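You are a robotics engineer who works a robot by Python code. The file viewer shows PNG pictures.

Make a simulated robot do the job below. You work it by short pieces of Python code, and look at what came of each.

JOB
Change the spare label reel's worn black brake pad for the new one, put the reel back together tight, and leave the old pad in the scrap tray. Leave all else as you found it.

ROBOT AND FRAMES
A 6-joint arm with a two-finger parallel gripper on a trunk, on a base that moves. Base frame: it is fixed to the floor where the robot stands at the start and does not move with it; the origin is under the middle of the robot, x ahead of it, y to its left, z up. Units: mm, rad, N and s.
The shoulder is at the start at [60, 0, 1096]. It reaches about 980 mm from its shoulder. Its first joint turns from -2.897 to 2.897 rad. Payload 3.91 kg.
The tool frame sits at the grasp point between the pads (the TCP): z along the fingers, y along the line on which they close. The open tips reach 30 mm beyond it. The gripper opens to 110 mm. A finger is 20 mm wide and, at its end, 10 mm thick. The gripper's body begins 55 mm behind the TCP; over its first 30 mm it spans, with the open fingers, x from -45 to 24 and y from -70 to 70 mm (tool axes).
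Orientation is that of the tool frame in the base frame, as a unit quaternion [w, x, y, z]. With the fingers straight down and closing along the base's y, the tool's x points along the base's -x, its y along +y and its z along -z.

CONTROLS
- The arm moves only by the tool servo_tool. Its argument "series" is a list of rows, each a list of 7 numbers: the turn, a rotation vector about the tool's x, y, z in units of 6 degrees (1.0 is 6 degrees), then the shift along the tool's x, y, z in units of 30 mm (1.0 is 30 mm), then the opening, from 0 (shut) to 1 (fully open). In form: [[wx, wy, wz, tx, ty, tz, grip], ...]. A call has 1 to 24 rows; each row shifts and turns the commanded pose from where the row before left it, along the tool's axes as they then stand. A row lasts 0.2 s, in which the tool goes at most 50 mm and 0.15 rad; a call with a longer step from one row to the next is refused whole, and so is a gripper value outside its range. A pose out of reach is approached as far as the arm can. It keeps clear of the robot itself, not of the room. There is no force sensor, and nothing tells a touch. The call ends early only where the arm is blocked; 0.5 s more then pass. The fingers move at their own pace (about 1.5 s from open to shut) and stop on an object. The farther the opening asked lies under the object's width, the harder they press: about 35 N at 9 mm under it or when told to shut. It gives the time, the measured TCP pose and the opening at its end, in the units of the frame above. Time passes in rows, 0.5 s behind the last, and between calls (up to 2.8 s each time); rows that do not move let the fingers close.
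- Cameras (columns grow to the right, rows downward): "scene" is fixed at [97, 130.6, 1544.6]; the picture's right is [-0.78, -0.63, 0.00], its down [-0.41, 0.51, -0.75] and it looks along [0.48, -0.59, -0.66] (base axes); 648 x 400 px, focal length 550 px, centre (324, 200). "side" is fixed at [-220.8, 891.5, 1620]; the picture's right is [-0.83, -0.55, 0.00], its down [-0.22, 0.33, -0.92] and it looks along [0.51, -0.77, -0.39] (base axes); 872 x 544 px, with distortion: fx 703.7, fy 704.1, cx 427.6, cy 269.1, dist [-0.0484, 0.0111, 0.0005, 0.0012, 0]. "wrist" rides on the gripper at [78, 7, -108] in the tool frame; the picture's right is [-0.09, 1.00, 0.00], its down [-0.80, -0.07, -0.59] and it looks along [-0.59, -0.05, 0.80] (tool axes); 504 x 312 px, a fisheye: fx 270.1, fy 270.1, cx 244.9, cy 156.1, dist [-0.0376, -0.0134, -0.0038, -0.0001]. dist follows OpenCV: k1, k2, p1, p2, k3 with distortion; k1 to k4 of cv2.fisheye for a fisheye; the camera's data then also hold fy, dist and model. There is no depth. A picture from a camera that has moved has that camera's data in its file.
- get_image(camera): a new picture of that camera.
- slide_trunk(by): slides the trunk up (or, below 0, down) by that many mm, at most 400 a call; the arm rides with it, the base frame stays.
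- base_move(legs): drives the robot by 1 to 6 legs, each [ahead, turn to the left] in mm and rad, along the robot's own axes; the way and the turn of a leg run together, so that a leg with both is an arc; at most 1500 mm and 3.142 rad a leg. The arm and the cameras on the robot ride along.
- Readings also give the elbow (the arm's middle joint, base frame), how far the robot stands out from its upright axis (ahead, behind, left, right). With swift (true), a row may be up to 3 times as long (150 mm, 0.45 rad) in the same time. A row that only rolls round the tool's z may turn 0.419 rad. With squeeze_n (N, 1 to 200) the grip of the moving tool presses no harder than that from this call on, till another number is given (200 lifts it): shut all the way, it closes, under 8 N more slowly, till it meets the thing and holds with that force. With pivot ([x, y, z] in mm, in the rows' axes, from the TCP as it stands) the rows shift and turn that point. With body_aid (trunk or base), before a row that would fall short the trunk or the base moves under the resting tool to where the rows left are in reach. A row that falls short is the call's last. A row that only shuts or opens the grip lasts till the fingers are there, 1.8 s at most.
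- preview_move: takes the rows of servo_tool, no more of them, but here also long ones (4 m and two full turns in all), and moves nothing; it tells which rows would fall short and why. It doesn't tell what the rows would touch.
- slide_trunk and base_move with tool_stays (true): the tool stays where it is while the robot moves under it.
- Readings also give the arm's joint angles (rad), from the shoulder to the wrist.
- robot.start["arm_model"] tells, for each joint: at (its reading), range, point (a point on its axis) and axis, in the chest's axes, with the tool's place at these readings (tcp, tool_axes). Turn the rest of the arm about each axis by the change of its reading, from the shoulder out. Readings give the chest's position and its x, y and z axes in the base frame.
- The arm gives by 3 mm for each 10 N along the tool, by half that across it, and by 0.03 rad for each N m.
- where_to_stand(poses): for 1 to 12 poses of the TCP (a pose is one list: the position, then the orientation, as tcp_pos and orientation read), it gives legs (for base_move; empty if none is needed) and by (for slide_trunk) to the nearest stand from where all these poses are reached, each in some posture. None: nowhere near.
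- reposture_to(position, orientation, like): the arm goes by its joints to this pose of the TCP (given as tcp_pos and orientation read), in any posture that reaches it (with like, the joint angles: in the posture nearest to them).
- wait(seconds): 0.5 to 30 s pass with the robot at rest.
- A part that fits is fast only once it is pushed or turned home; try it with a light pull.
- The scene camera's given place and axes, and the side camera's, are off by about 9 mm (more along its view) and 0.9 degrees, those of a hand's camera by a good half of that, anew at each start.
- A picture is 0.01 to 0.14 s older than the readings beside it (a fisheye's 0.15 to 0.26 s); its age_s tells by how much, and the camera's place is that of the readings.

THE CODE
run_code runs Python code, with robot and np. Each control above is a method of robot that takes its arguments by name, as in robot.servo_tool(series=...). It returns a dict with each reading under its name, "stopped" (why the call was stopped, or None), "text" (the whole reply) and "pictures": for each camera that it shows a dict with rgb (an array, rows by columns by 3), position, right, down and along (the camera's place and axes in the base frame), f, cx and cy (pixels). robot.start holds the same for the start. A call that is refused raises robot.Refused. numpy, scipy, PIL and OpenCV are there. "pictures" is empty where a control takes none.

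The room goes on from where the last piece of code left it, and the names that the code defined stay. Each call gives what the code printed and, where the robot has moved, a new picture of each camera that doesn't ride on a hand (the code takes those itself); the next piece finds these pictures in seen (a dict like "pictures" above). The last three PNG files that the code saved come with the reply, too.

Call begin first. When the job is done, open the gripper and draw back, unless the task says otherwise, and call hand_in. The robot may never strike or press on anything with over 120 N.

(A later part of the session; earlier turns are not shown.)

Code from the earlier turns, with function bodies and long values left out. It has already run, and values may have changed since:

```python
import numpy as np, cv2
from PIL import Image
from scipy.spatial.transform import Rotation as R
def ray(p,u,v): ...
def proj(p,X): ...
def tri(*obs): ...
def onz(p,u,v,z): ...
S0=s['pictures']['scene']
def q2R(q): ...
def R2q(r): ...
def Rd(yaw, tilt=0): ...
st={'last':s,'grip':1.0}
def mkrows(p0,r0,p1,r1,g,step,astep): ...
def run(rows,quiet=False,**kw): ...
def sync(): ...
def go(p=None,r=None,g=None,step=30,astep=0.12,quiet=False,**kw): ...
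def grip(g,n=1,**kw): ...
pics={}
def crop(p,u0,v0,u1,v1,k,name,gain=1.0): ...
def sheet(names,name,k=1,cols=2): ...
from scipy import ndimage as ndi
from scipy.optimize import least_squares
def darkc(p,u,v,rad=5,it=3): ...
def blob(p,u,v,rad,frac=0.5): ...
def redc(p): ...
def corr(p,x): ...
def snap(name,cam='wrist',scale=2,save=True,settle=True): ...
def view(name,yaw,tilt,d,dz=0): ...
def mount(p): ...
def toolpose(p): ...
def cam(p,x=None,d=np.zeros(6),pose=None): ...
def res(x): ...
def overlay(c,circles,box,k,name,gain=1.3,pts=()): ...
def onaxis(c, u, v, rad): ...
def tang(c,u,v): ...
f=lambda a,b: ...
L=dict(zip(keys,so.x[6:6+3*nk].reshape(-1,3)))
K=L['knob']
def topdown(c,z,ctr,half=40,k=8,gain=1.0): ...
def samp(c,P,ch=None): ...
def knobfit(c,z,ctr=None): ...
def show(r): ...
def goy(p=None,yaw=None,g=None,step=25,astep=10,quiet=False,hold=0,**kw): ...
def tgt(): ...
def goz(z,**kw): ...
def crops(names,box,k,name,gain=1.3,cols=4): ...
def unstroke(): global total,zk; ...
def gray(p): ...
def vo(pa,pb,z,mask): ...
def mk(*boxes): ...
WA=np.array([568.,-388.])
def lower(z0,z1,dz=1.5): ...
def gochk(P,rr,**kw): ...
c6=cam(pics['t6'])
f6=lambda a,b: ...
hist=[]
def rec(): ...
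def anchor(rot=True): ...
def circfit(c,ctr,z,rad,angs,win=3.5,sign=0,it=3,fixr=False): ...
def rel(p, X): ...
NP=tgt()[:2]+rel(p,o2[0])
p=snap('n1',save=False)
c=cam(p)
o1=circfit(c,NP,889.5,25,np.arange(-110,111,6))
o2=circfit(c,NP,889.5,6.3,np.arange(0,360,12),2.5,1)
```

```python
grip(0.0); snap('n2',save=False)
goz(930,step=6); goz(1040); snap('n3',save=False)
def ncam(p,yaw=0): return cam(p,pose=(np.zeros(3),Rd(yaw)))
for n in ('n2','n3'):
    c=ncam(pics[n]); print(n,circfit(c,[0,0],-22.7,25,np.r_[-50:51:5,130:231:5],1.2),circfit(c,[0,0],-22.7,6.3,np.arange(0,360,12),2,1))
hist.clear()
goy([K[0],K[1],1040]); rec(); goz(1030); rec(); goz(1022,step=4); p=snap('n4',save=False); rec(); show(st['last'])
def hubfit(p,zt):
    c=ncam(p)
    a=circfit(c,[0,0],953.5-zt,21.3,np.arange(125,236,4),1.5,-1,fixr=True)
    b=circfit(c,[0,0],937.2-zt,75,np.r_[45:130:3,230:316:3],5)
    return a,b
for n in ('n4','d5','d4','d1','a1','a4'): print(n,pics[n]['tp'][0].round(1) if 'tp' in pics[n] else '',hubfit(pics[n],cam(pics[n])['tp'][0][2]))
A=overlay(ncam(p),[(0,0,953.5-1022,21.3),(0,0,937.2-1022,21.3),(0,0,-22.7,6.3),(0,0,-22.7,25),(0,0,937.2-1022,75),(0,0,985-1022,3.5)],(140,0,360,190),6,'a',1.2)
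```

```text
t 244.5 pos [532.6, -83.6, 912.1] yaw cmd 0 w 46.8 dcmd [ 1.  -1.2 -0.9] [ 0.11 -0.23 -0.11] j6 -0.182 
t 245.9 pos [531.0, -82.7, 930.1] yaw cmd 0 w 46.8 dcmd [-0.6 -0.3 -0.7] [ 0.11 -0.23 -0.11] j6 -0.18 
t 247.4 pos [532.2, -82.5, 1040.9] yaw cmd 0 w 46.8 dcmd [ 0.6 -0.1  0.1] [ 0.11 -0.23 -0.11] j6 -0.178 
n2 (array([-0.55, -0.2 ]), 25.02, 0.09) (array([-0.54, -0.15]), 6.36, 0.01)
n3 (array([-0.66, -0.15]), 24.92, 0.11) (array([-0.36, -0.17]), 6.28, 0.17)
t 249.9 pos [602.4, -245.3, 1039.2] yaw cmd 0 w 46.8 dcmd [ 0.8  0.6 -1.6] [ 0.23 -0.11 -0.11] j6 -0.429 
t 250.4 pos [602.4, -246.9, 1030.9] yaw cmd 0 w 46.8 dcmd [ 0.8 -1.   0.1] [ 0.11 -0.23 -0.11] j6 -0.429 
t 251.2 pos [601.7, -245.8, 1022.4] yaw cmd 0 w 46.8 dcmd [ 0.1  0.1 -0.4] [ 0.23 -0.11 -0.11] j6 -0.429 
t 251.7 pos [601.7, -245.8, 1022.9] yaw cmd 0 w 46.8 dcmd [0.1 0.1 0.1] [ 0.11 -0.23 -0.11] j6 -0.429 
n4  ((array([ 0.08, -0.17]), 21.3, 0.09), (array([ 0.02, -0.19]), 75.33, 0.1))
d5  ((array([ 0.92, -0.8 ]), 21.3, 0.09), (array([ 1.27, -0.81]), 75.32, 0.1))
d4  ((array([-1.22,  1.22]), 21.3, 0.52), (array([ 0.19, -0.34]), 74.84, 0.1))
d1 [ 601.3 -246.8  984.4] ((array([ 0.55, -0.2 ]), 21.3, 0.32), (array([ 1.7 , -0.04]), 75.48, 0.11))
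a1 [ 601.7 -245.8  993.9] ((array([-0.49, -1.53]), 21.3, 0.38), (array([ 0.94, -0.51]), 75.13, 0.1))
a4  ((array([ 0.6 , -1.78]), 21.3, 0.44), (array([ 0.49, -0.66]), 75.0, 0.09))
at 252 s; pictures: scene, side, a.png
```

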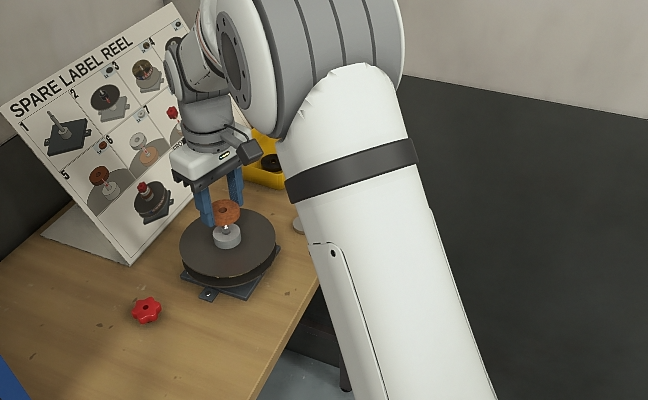

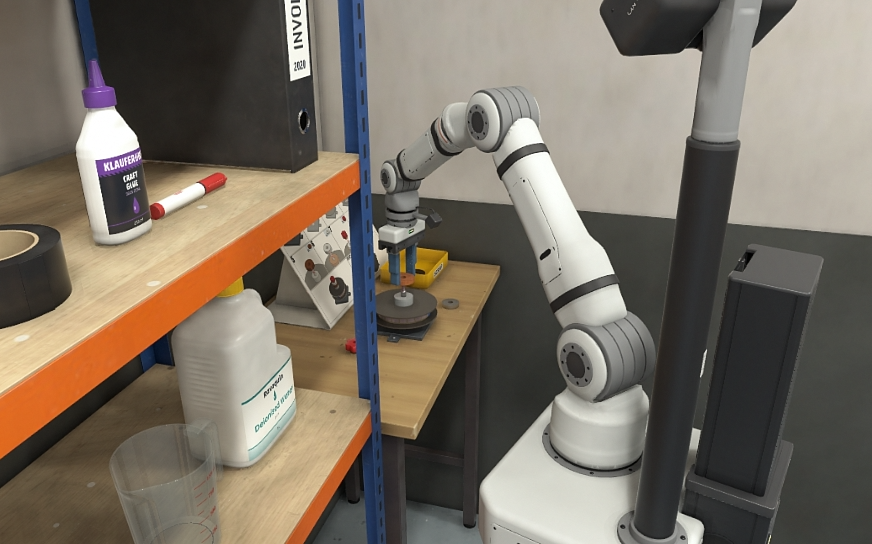

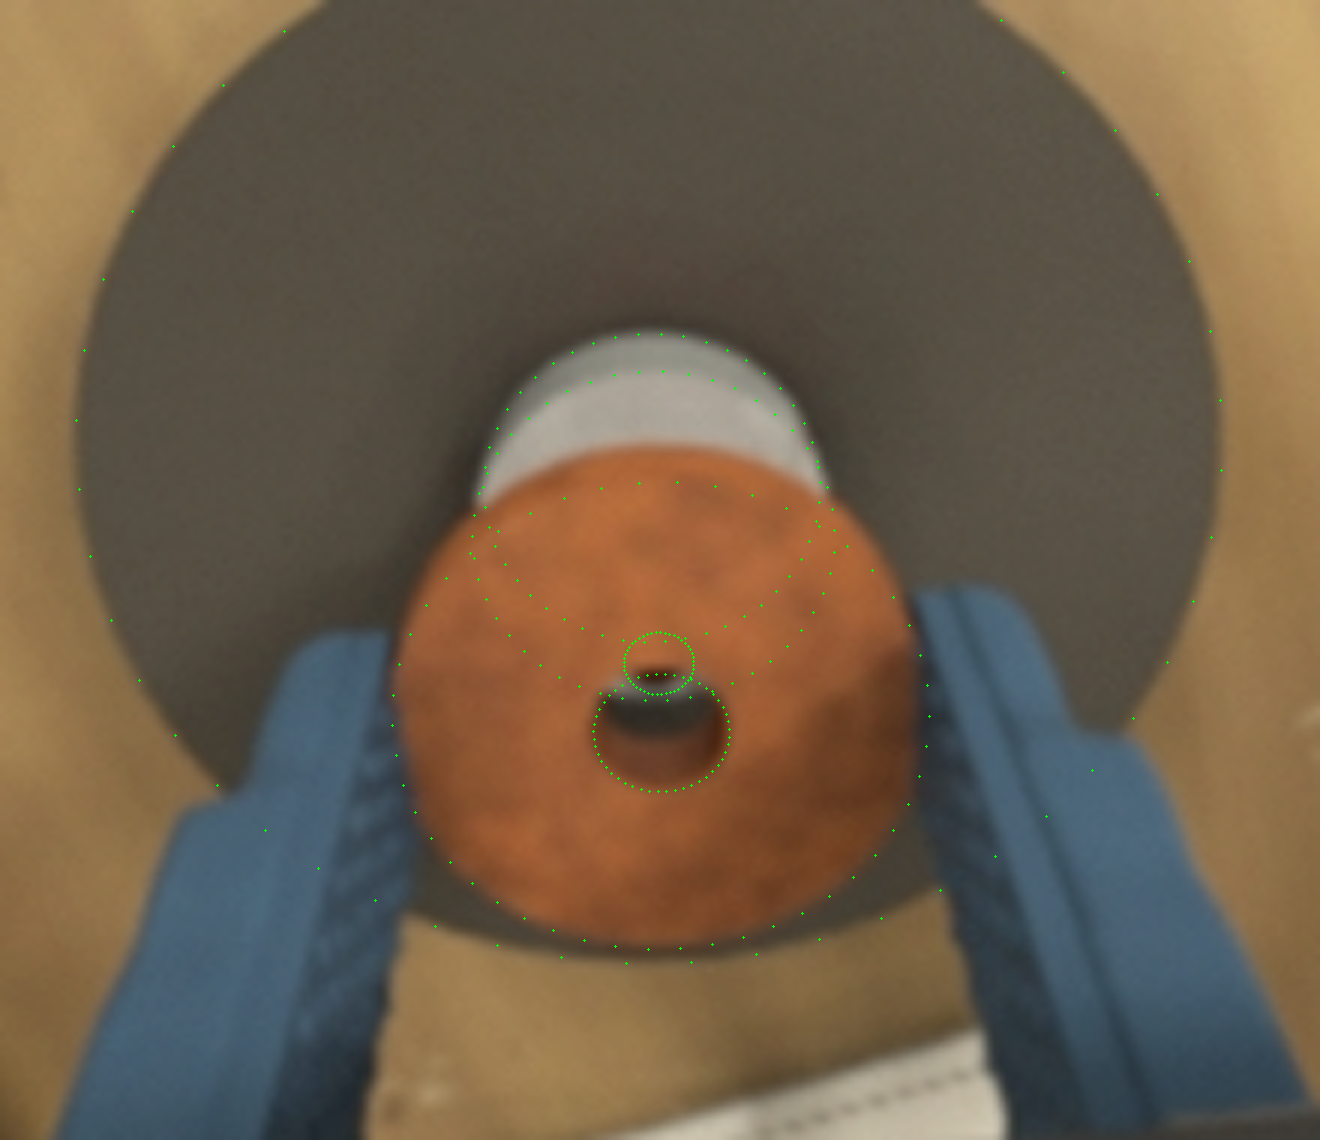

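```python
P=tgt()+[0.5,0,0]; goy([P[0],P[1],1012],step=2); p=snap('n5',save=False); show(st['last']); print(hubfit(p,1012))
goz(1001,step=2.5); p=snap('n6',save=False); show(st['last']); print(hubfit(p,1001))
for n in ('n5','n6'):
    c=ncam(pics[n]); print(n,circfit(c,[0,0],-22.7,25,np.r_[-50:51:5,130:231:5],1.2))
crops(['n4','n5','n6'],(185,50,315,180),4,'a')
```

```text
t 253.1 pos [602.9, -246.2, 1011.0] yaw cmd 0 w 46.8 dcmd [ 0.8 -0.3 -1.8] [ 0.11 -0.23 -0.11] j6 -0.429 
t 253.6 pos [602.8, -246.3, 1011.0] yaw cmd 0 w 46.8 dcmd [ 0.7 -0.4 -1.8] [ 0.11 -0.23 -0.11] j6 -0.429 
((array([-0.51,  0.8 ]), 21.3, 0.14), (array([-0.44,  0.36]), 75.15, 0.09))
t 255.0 pos [602.4, -247.6, 1000.7] yaw cmd 0 w 46.8 dcmd [ 0.3 -1.7 -1.1] [ 0.11 -0.23 -0.11] j6 -0.431 
t 255.5 pos [602.3, -247.6, 1000.7] yaw cmd 0 w 46.8 dcmd [ 0.2 -1.7 -1.1] [ 0.11 -0.23 -0.11] j6 -0.431 
((array([-2.44, -0.23]), 21.3, 0.36), (array([0.28, 0.32]), 75.39, 0.1))
n5 (array([-0.74, -0.07]), 25.34, 0.09)
n6 (array([-0.56, -0.21]), 25.16, 0.09)
at 256 s; pictures: scene, side, a.png
```

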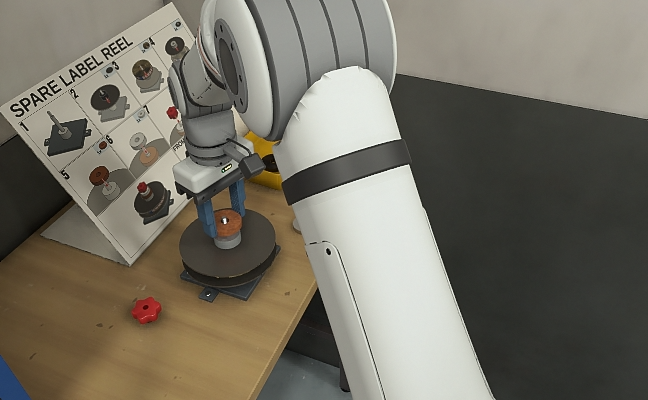

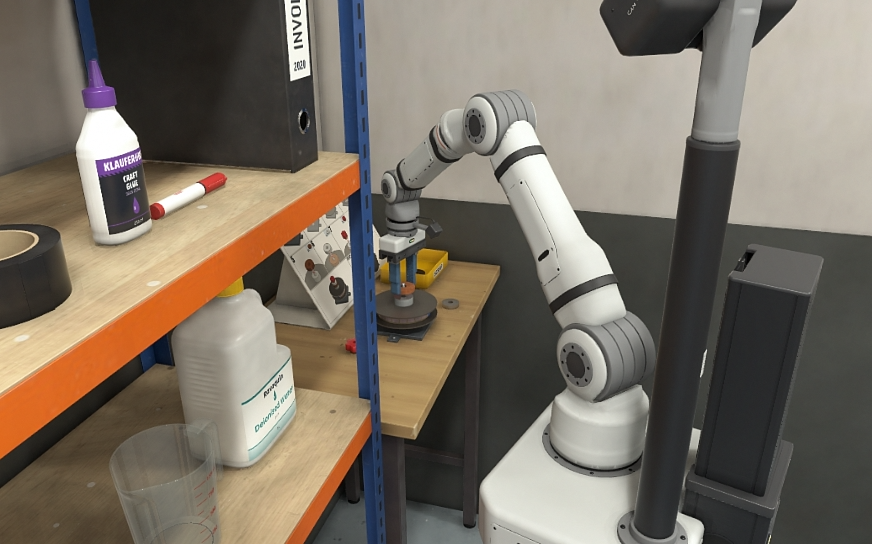

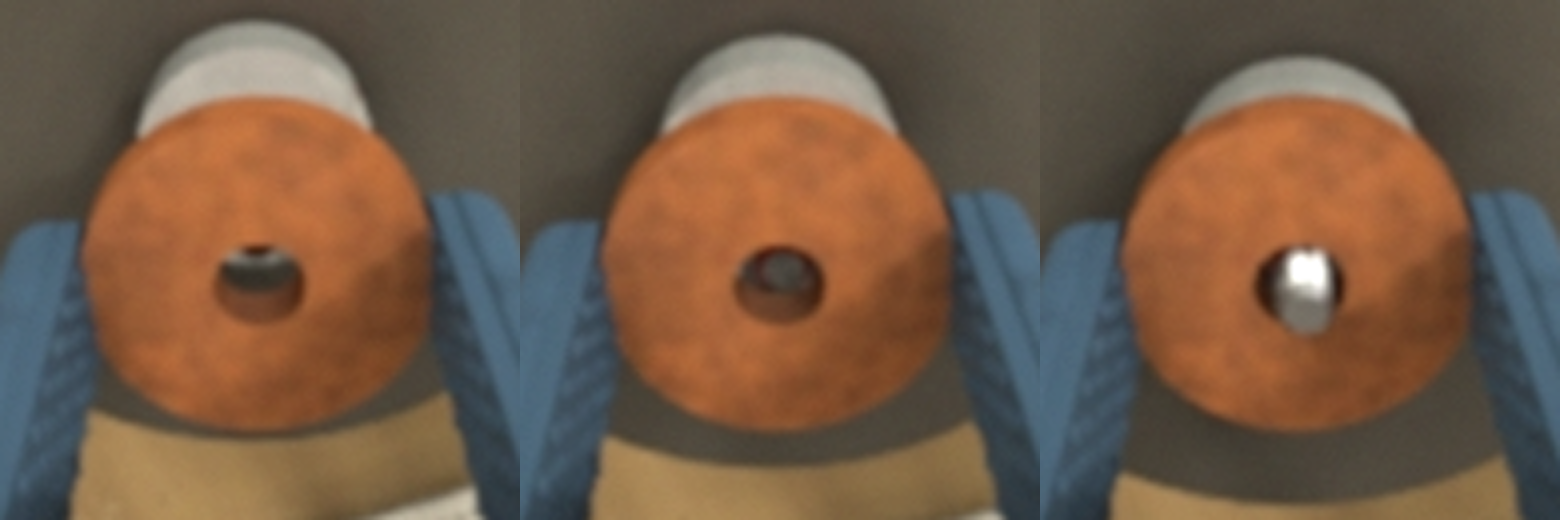

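```python
goy(tgt()+[0.4,0.5,0])
for z in (998.5,996,993.5,990,987,985,983):
    goz(z,quiet=True); r=st['last']; print(z,r['tcp_pos'],r['width'])
    if r['tcp_pos'][2]-z>2.8: break
p=snap('n7',save=False); show(st['last']); print(hubfit(p,985)[1],circfit(ncam(p),[0,0],-22.7,25,np.r_[-50:51:5,130:231:5],1.2))
crops(['d2','n7'],(185,50,315,180),5,'a')
snap('s',cam='scene',save=False); crop(pics['s'],180,170,280,270,8,'b',1.4)
```

```text
t 255.9 pos [603.0, -245.5, 1000.3] yaw cmd 0 w 46.8 dcmd [ 0.5 -0.1 -1.5] [ 0.11 -0.23 -0.11] j6 -0.429 
998.5 [604.0, -244.0, 997.9] 46.8
996 [602.6, -245.9, 996.2] 46.8
993.5 [603.1, -245.0, 992.1] 46.8
990 [603.1, -246.4, 989.9] 46.8
987 [603.1, -245.8, 986.4] 46.8
985 [603.9, -246.1, 983.9] 46.8
983 [603.9, -246.1, 983.9] 46.8
t 259.8 pos [603.9, -246.1, 983.9] yaw cmd 0 w 46.8 dcmd [ 1.4 -0.7  0.1] [ 0.11 -0.23 -0.11] j6 -0.429 
(array([-0.96, -0.49]), 74.99, 0.08) (array([-0.54, -0.23]), 25.11, 0.06)
at 260 s; pictures: scene, side, a.png, b.png
```

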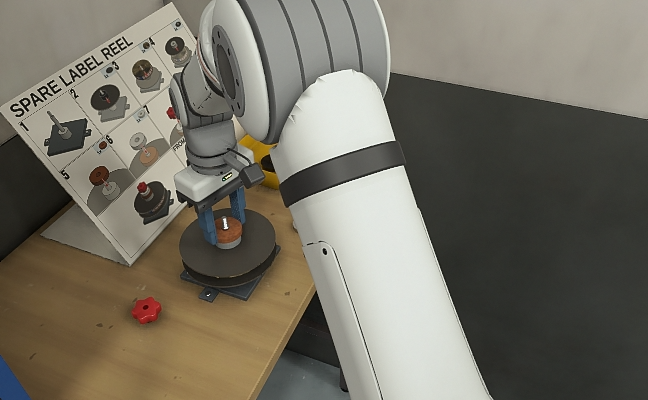

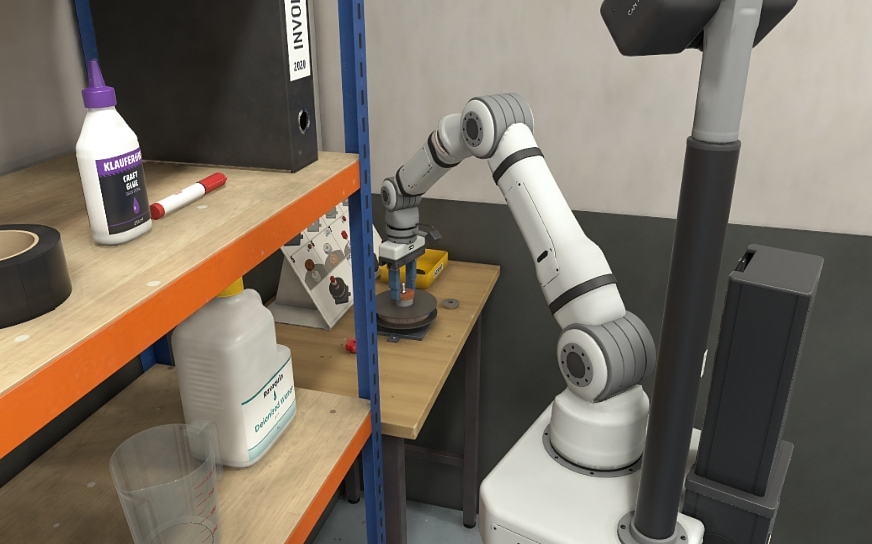

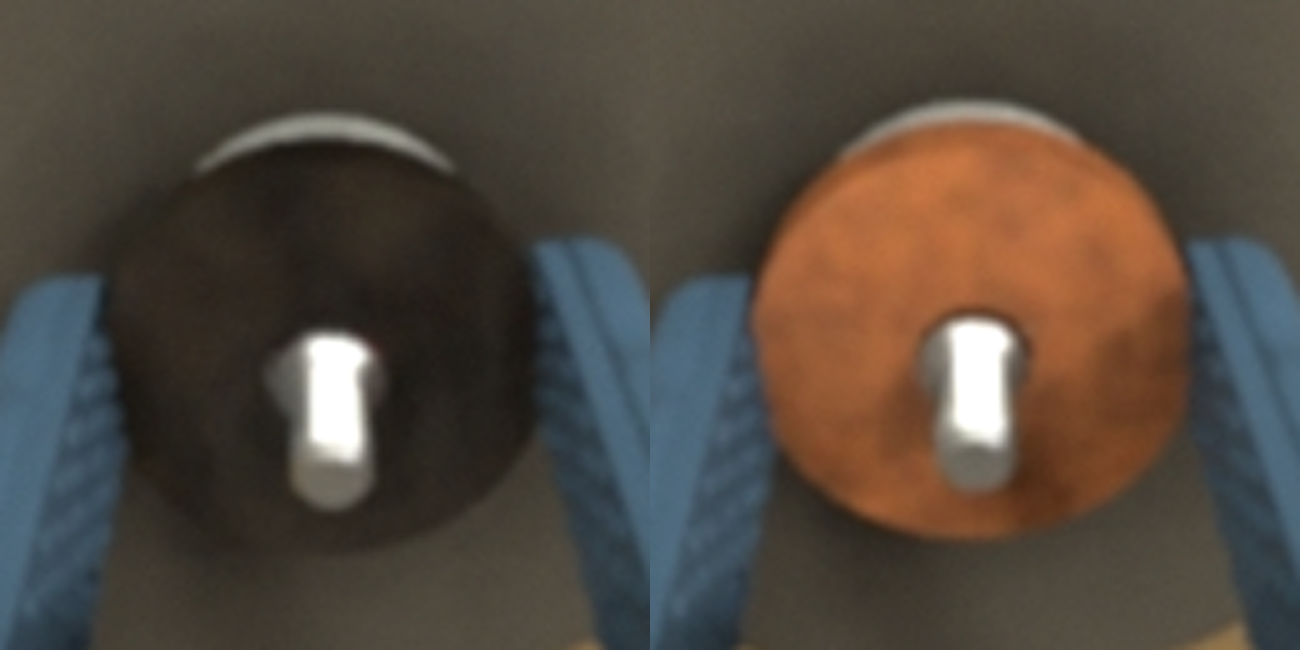

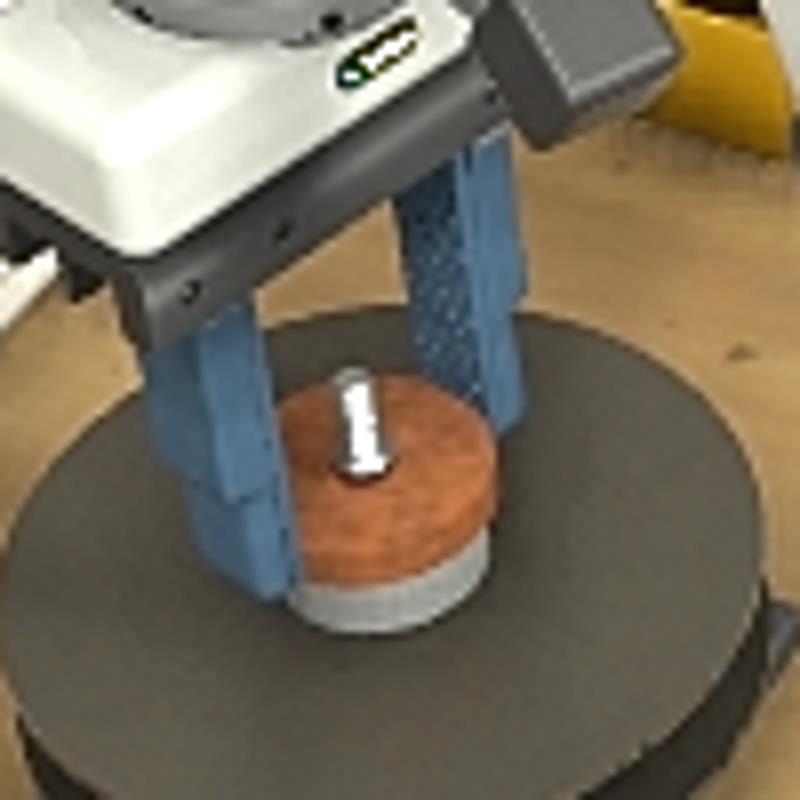

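```python
goz(984.5); grip(62/110); hist.clear()
goz(1000,step=6); rec(); goz(1045); rec(); p=snap('n8',save=False)
goy([*WA,1045]); rec(); goz(990); rec(); goz(950); rec(); goz(935,step=8); rec(); anchor(rot=False)
goy([*WA,935]); p=snap('f0',save=False); show(st['last'])
c=ncam(p); o=circfit(c,[0,0],890-935,21.3,np.arange(-110,111,6)); o2=circfit(c,o[0],890-935,6.3,np.arange(0,360,12),2.5,1); print(o,o2)
WA2=tgt()[:2]+o2[0]
goy([*WA2,920],step=6); goy([*WA2,912.0],step=3); p=snap('f1',save=False); show(st['last'])
c=ncam(p); o=circfit(c,[0,0],-22,21.3,np.arange(-110,111,6)); o2=circfit(c,o[0],-22,6.3,np.arange(0,360,12),2.5,1); print(o,o2)
crops(['n8','f0','f1'],(185,40,315,180),4,'a')
```

```text
t 260.7 pos [603.9, -246.1, 983.9] yaw cmd 0 w 46.8 dcmd [ 1.4 -0.7 -1.4] [ 0.11 -0.23 -0.11] j6 -0.429 
t 261.5 pos [603.6, -246.0, 984.1] yaw cmd 0 w 61.6 dcmd [ 1.1 -0.6 -1.2] [ 0.11 -0.23 -0.11] j6 -0.429 
t 262.5 pos [603.0, -246.0, 1001.0] yaw cmd 0 w 61.6 dcmd [ 0.5 -0.6  0.2] [ 0.11 -0.23 -0.11] j6 -0.429 
t 263.2 pos [601.9, -244.8, 1043.7] yaw cmd 0 w 61.6 dcmd [-0.6  0.6 -2.1] [ 0.11 -0.23 -0.11] j6 -0.429 
t 265.4 pos [567.3, -389.4, 1045.2] yaw cmd 0 w 61.6 dcmd [ 0.1 -1.4 -0.6] [ 0.23 -0.23 -0.11] j6 -0.66 
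t 266.4 pos [566.9, -389.5, 990.0] yaw cmd 0 w 61.6 dcmd [-0.3 -1.5 -0.8] [ 0.11 -0.23 -0.11] j6 -0.656 
t 267.2 pos [567.9, -388.2, 949.3] yaw cmd 0 w 61.6 dcmd [ 0.7 -0.2 -1.5] [ 0.23 -0.23 -0.11] j6 -0.656 
t 268.0 pos [567.3, -388.9, 934.6] yaw cmd 0 w 61.6 dcmd [ 0.1 -0.9 -1.2] [ 0.23 -0.23 -0.11] j6 -0.656 
anchor [-0.71 -0.66 -0.2 ] [ 0.17 -0.23 -0.11] sd [0.44 0.73 0.72] 6
t 268.2 pos [567.2, -388.9, 935.0] yaw cmd 0 w 61.6 dcmd [ 0.  -0.9 -0.8] [ 0.11 -0.23 -0.11] j6 -0.656 
t 268.7 pos [567.2, -388.9, 935.1] yaw cmd 0 w 61.6 dcmd [ 0.  -0.9 -0.7] [ 0.11 -0.23 -0.11] j6 -0.656 
(array([-2.92,  1.77]), 22.49, 1.39) (array([-3.47,  1.84]), 3.94, 0.43)
t 269.6 pos [565.2, -386.1, 919.7] yaw cmd 0 w 61.6 dcmd [ 1.5  0.1 -1.1] [ 0.23 -0.23 -0.11] j6 -0.658 
t 270.5 pos [566.8, -385.1, 912.0] yaw cmd 0 w 61.6 dcmd [ 3.1  1.1 -0.8] [ 0.11 -0.23 -0.11] j6 -0.658 
t 271.0 pos [566.7, -385.1, 912.0] yaw cmd 0 w 61.6 dcmd [ 3.   1.1 -0.8] [ 0.11 -0.23 -0.11] j6 -0.658 
(array([ 3.1 , -2.59]), 23.32, 0.75) (array([-0.4 , -3.09]), 2.91, 0.58)
at 271 s; pictures: scene, side, a.png
```

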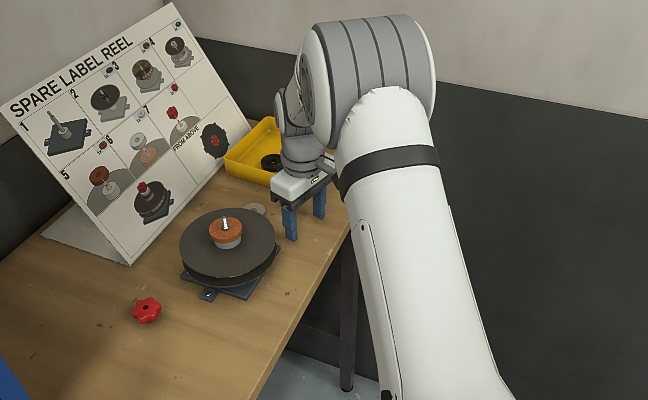

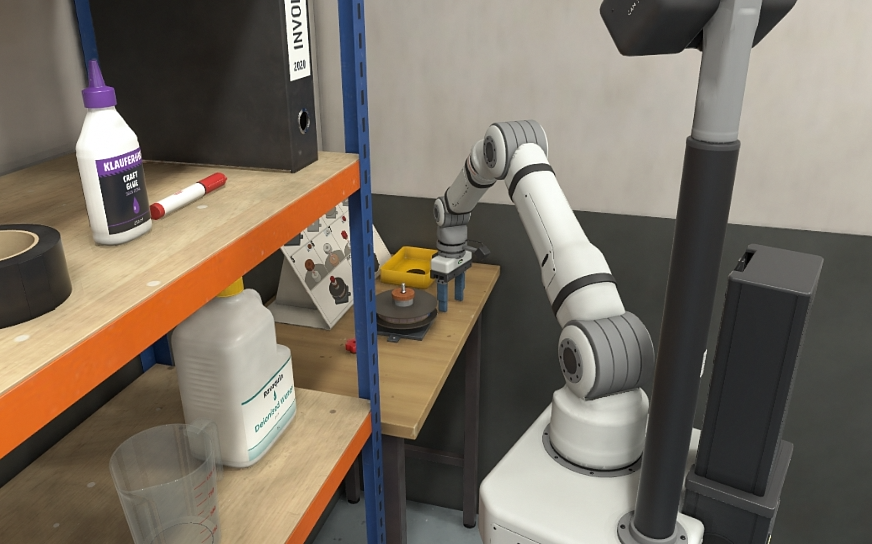

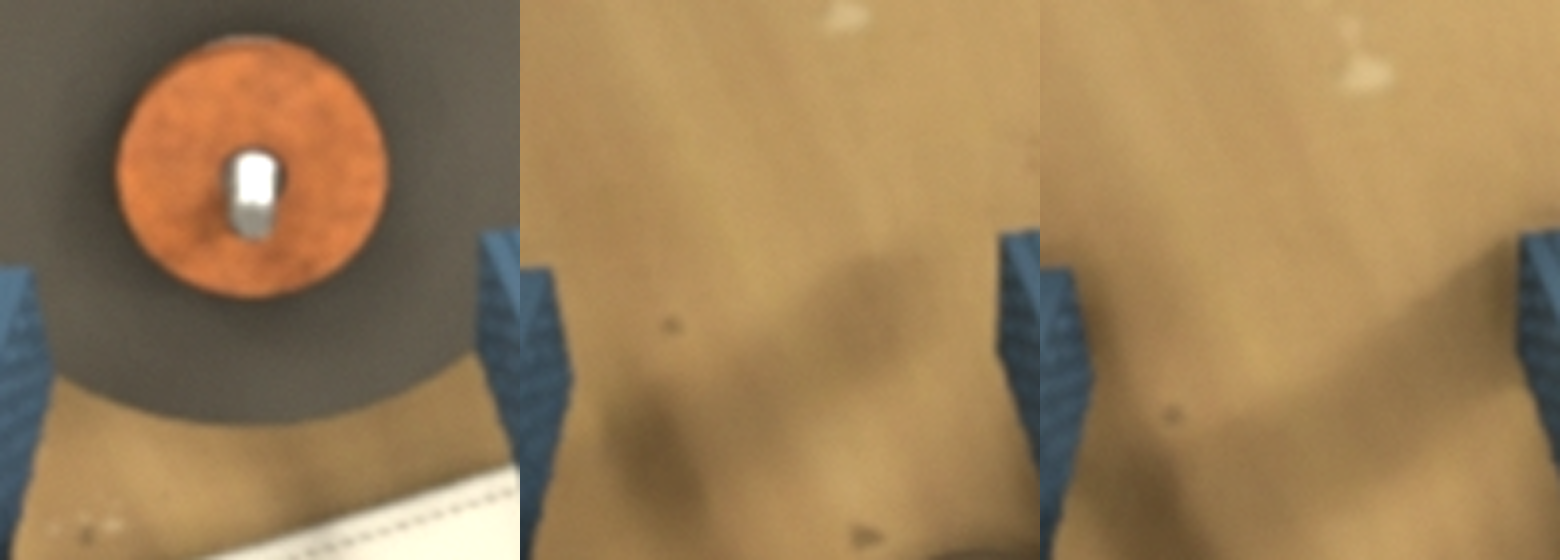

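```python
goz(960,step=10); goz(1040); p=snap('f2',save=False); show(st['last'])
sheet(['n7','n8','f0','f2'],'a',1.6)
snap('s2',cam='scene',save=False); crop(pics['s2'],170,130,350,290,6,'b',1.2)
print(onz(S0,255,208,890),onz(S0,305,222,890))
```

```text
t 272.5 pos [564.4, -385.5, 960.4] yaw cmd 0 w 61.6 dcmd [ 0.7  0.7 -0.4] [ 0.11 -0.23 -0.11] j6 -0.656 
t 273.7 pos [565.2, -385.6, 1041.5] yaw cmd 0 w 61.6 dcmd [1.5 0.6 0.7] [ 0.11 -0.23 -0.11] j6 -0.656 
t 274.2 pos [565.3, -385.6, 1041.1] yaw cmd 0 w 61.6 dcmd [1.6 0.6 0.3] [ 0.11 -0.23 -0.11] j6 -0.656 
[ 652.9 -358.   890. ] [ 560.  -386.7  890. ]
at 275 s; pictures: scene, side, a.png, b.png
```

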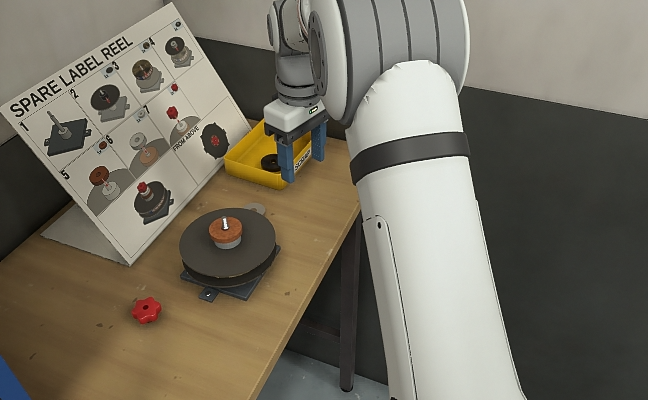

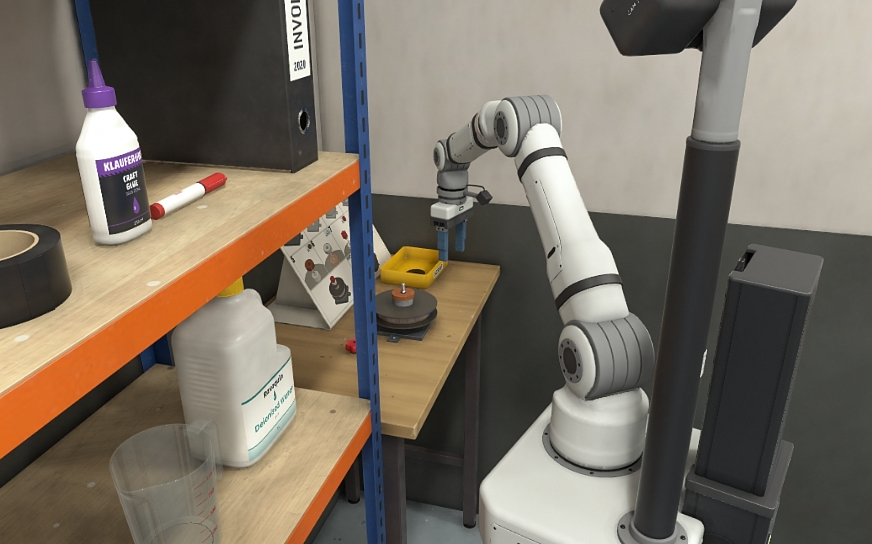

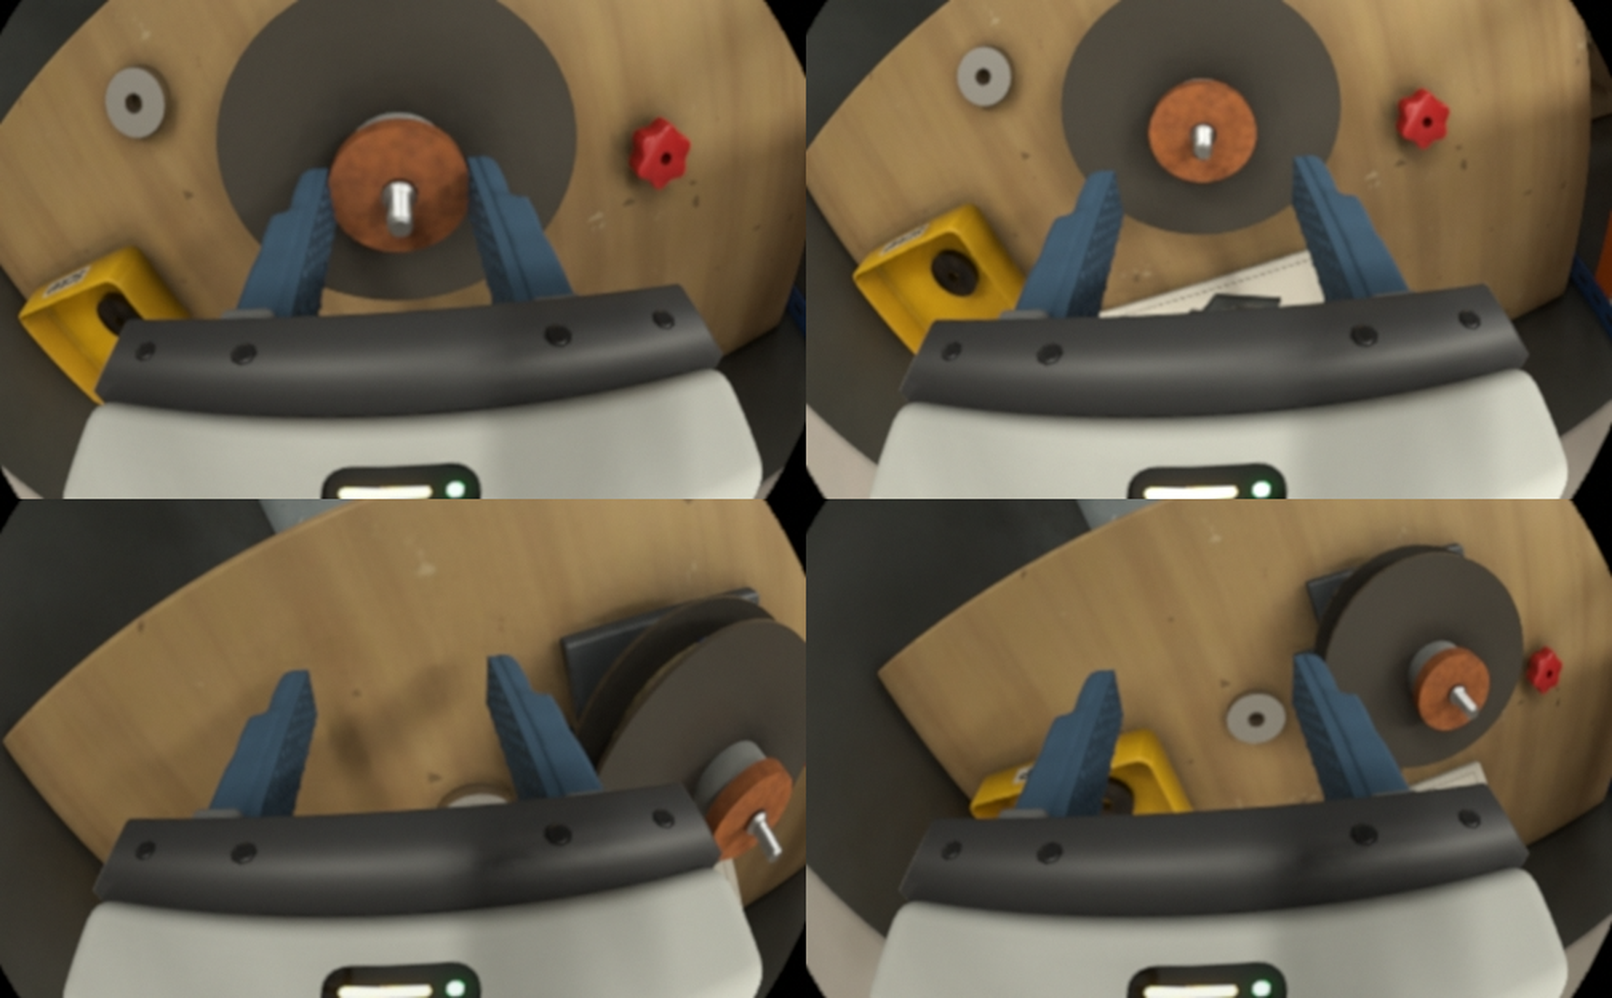

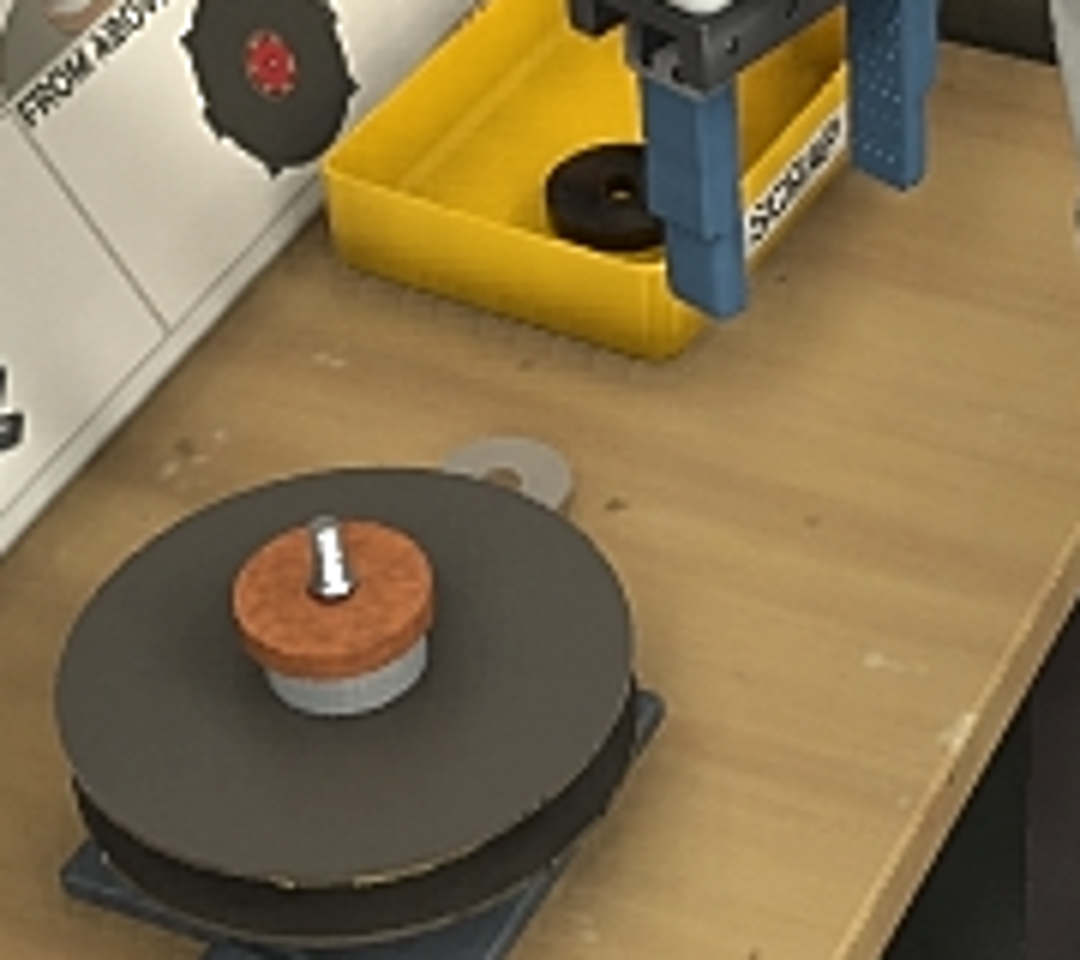

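```python
c=cam(pics['f2']); w0=onz(c,(1256-806)/1.6,(718-499)/1.6,890); print(w0)
goy([w0[0],w0[1],1040],yaw=-40); goz(1000); p=snap('f3',save=False); show(st['last'])
c=cam(p); o=circfit(c,w0,890,21.3,np.arange(-110,111,6)); o2=circfit(c,o[0],890,6.3,np.arange(0,360,12),2.5,1); print(o,o2,rel(p,o[0]))
overlay(c,[(*o[0],890,21.3),(*o[0],890,6.3)],(0,0,504,220),3,'a',1.1);
```

```text
[ 660.9 -354.6  890. ]
t 276.1 pos [660.5, -354.0, 1040.9] yaw cmd -40 w 61.6 dcmd [0.4 0.6 0.1] [ 0.32 -0.12 -0.24] j6 0.164 
t 276.9 pos [662.3, -354.5, 998.8] yaw cmd -40 w 61.6 dcmd [ 2.2  0.1 -2. ] [ 0.28 -0.23  0.01] j6 0.161 
t 277.4 pos [662.1, -354.3, 999.2] yaw cmd -40 w 61.6 dcmd [ 2.   0.3 -1.6] [ 0.28 -0.23  0.01] j6 0.161 
(array([ 661.55, -354.21]), 21.06, 0.09) (array([ 661.55, -354.37]), 6.03, 0.05) [-0.4   0.24]
at 277 s; pictures: scene, side, a.png
```

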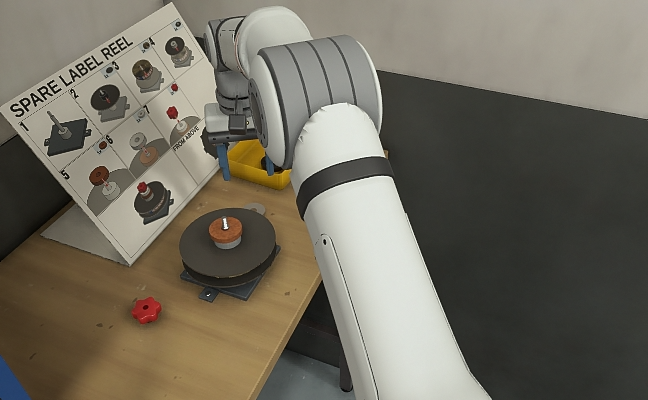

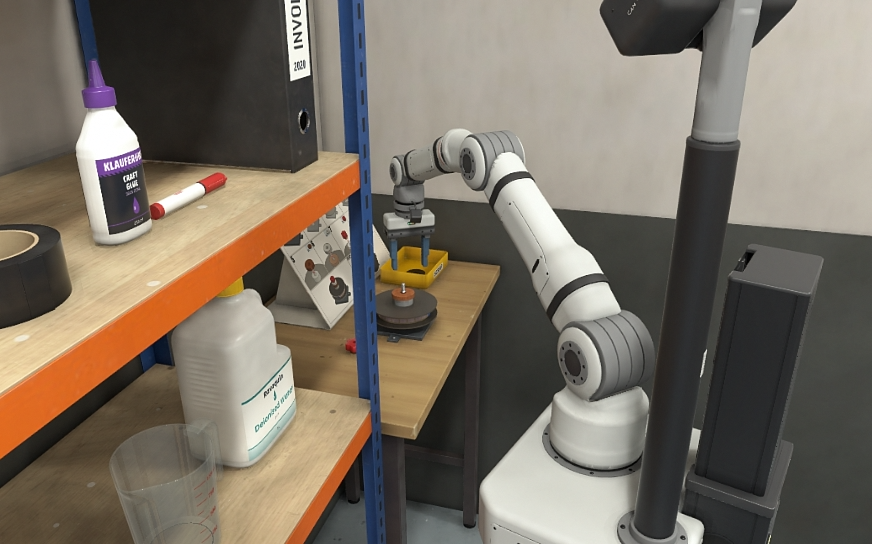

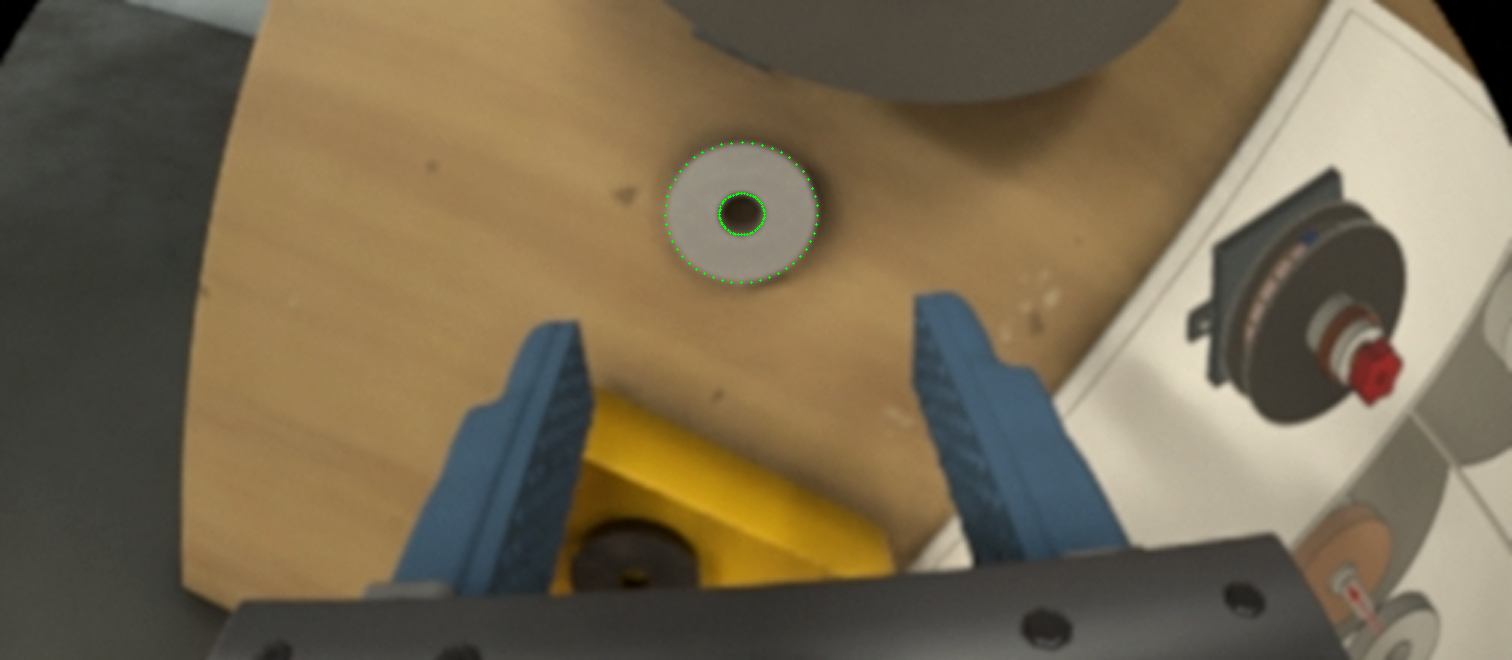

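```python
goy(np.r_[tgt()[:2]+rel(p,o[0]),935],step=15); p=snap('f4',save=False); show(st['last'])
c=ncam(p,-40); o=circfit(c,[0,0],890-935,21.2,np.arange(-110,111,6)); print(o)
if o[2]<0.3:
    goy(np.r_[tgt()[:2]+o[0],918],step=6); goz(912.0,step=3); p=snap('f5',save=False); show(st['last'])
    c=ncam(p,-40); o=circfit(c,[0,0],-22,21.2,np.arange(-110,111,6)); o2=circfit(c,o[0],-22,6.3,np.arange(0,360,12),2.5,1); print(o,o2)
    sheet(['f4','f5'],'a',1.6)
```

```text
t 278.9 pos [660.7, -353.9, 934.8] yaw cmd -40 w 61.6 dcmd [ 1.   0.5 -1. ] [ 0.28 -0.23  0.01] j6 0.161 
t 279.4 pos [662.2, -353.0, 935.1] yaw cmd -40 w 61.6 dcmd [ 2.5  1.4 -0.7] [ 0.28 -0.23  0.01] j6 0.161 
(array([-0.71, -0.64]), 20.99, 0.09)
t 280.3 pos [660.2, -354.7, 917.9] yaw cmd -40 w 61.6 dcmd [ 1.2  0.3 -0.9] [ 0.28 -0.23  0.01] j6 0.159 
t 281.0 pos [661.1, -355.6, 913.3] yaw cmd -40 w 61.6 dcmd [ 2.1 -0.6  0.5] [ 0.28 -0.23  0.01] j6 0.157 
t 281.5 pos [661.1, -355.4, 913.3] yaw cmd -40 w 61.6 dcmd [ 2.1 -0.4  0.5] [ 0.28 -0.23  0.01] j6 0.157 
(array([0.08, 1.19]), 20.96, 0.01) (array([0.11, 1.24]), 6.23, 0.0)
at 282 s; pictures: scene, side, a.png
```

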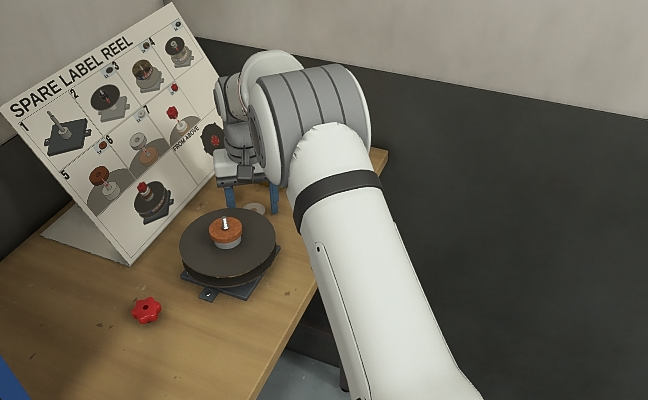

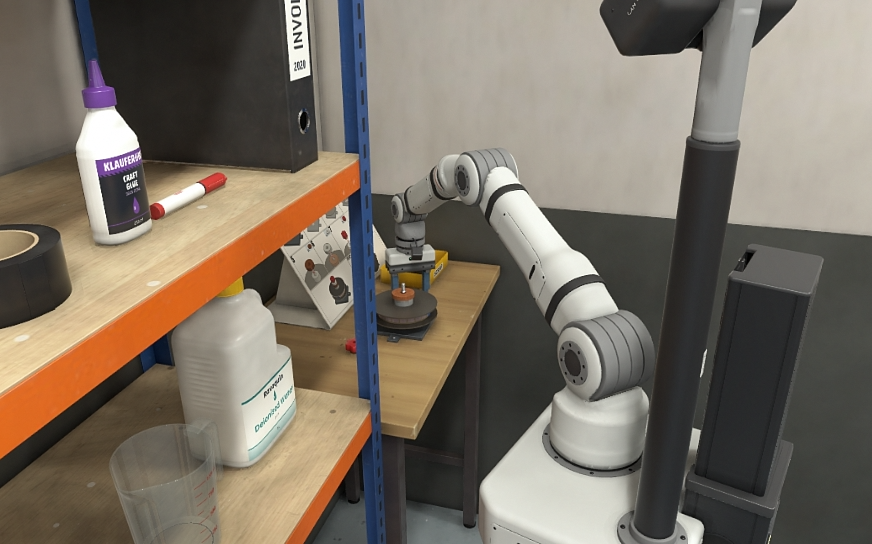

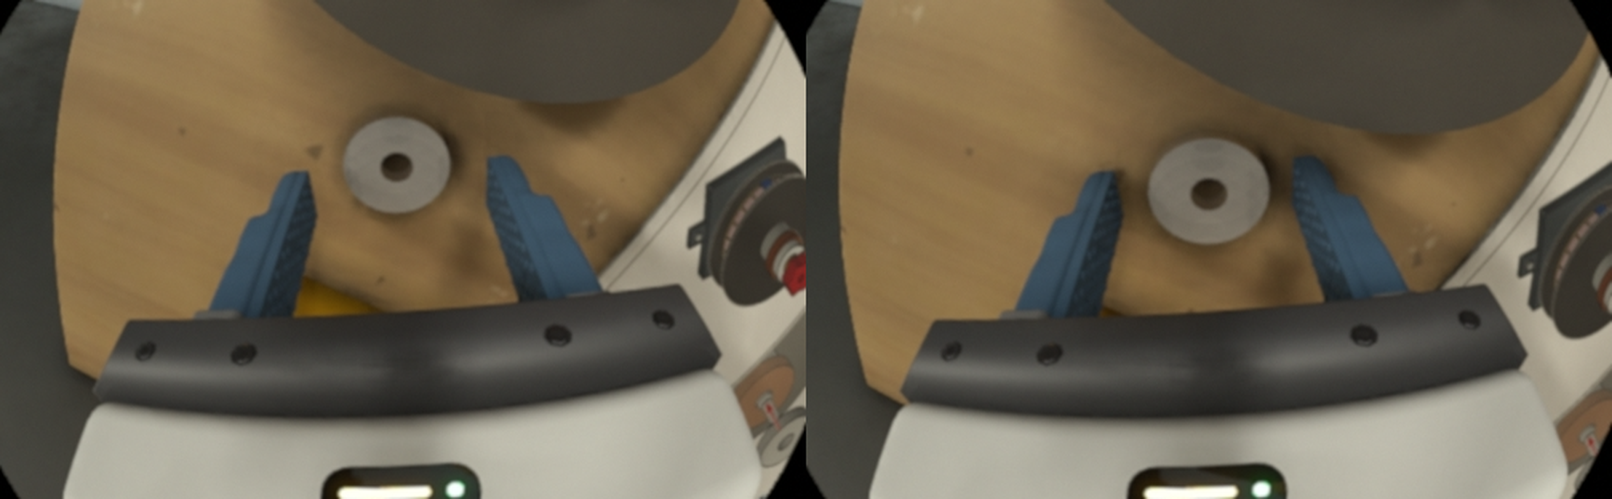

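```python
goy(tgt()+[0.1,1.0,0]); grip(0.0); p=snap('f6',save=False)
def inhand(p,z,rad,yaw=0):
    c=ncam(p,yaw); return circfit(c,[0,0],z,rad,np.r_[-50:51:5,130:231:5],1.5),circfit(c,[0,0],z,6.3,np.arange(0,360,12),1.5)
print(inhand(p,-22,21))
goz(930,step=6); goz(1045); p=snap('f7',save=False); print(inhand(p,-22,21))
hist.clear(); goy([K[0],K[1],1045],yaw=0); rec(); goz(1034); rec(); goz(1023,step=4); p=snap('f8',save=False); rec(); show(st['last']); print(np.mean(hist,0)[:3])
print(inhand(p,-22,21),hubfit(p,1023)[1],circfit(ncam(p),[0,0],962.3-1023,25,np.arange(125,236,4),1.5,-1,fixr=True))
crops(['f6','f7','f8'],(185,40,315,180),4,'a')
```

```text
t 282.0 pos [661.6, -354.0, 912.0] yaw cmd -40 w 61.6 dcmd [ 2.5 -0.  -0.8] [ 0.28 -0.23  0.01] j6 0.159 
t 283.1 pos [660.5, -353.0, 911.2] yaw cmd -40 w 40.2 dcmd [ 1.4  1.  -1.6] [ 0.18 -0.19  0.01] j6 0.161 
((array([ 0.05, -0.04]), 21.07, 0.09), (array([ 0.08, -0.09]), 6.25, 0.01))
t 284.6 pos [661.5, -355.1, 930.9] yaw cmd -40 w 40.2 dcmd [ 2.4 -1.1  0.1] [ 0.39 -0.26  0.01] j6 0.161 
t 286.1 pos [660.1, -354.2, 1044.8] yaw cmd -40 w 40.2 dcmd [ 1.  -0.2 -1. ] [ 0.18 -0.19  0.01] j6 0.162 
((array([ 0.18, -0.2 ]), 21.13, 0.09), (array([-0.02, -0.06]), 6.34, 0.1))
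t 288.1 pos [603.3, -245.7, 1044.7] yaw cmd 0 w 40.2 dcmd [ 1.7  0.2 -1.1] [-0.23 -0.    0.23] j6 -0.426 
t 288.8 pos [602.1, -246.6, 1034.3] yaw cmd 0 w 40.2 dcmd [ 0.5 -0.7 -0.5] [-0.23  0.    0.11] j6 -0.426 
t 289.9 pos [602.9, -246.7, 1023.1] yaw cmd 0 w 40.2 dcmd [ 1.3 -0.8 -0.7] [-0.23  0.    0.11] j6 -0.426 
t 290.4 pos [603.1, -246.8, 1023.4] yaw cmd 0 w 40.2 dcmd [ 1.5 -0.9 -0.4] [-0.23  0.    0.11] j6 -0.426 
[ 0.45023618 -0.44515197  0.13333333]
((array([ 0.1, -0.1]), 21.04, 0.02), (array([ 0.07, -0.08]), 6.26, 0.01)) (array([-0.52,  0.61]), 74.78, 0.1) (array([-1.87,  1.23]), 25.0, 0.38)
at 290 s; pictures: scene, side, a.png
```

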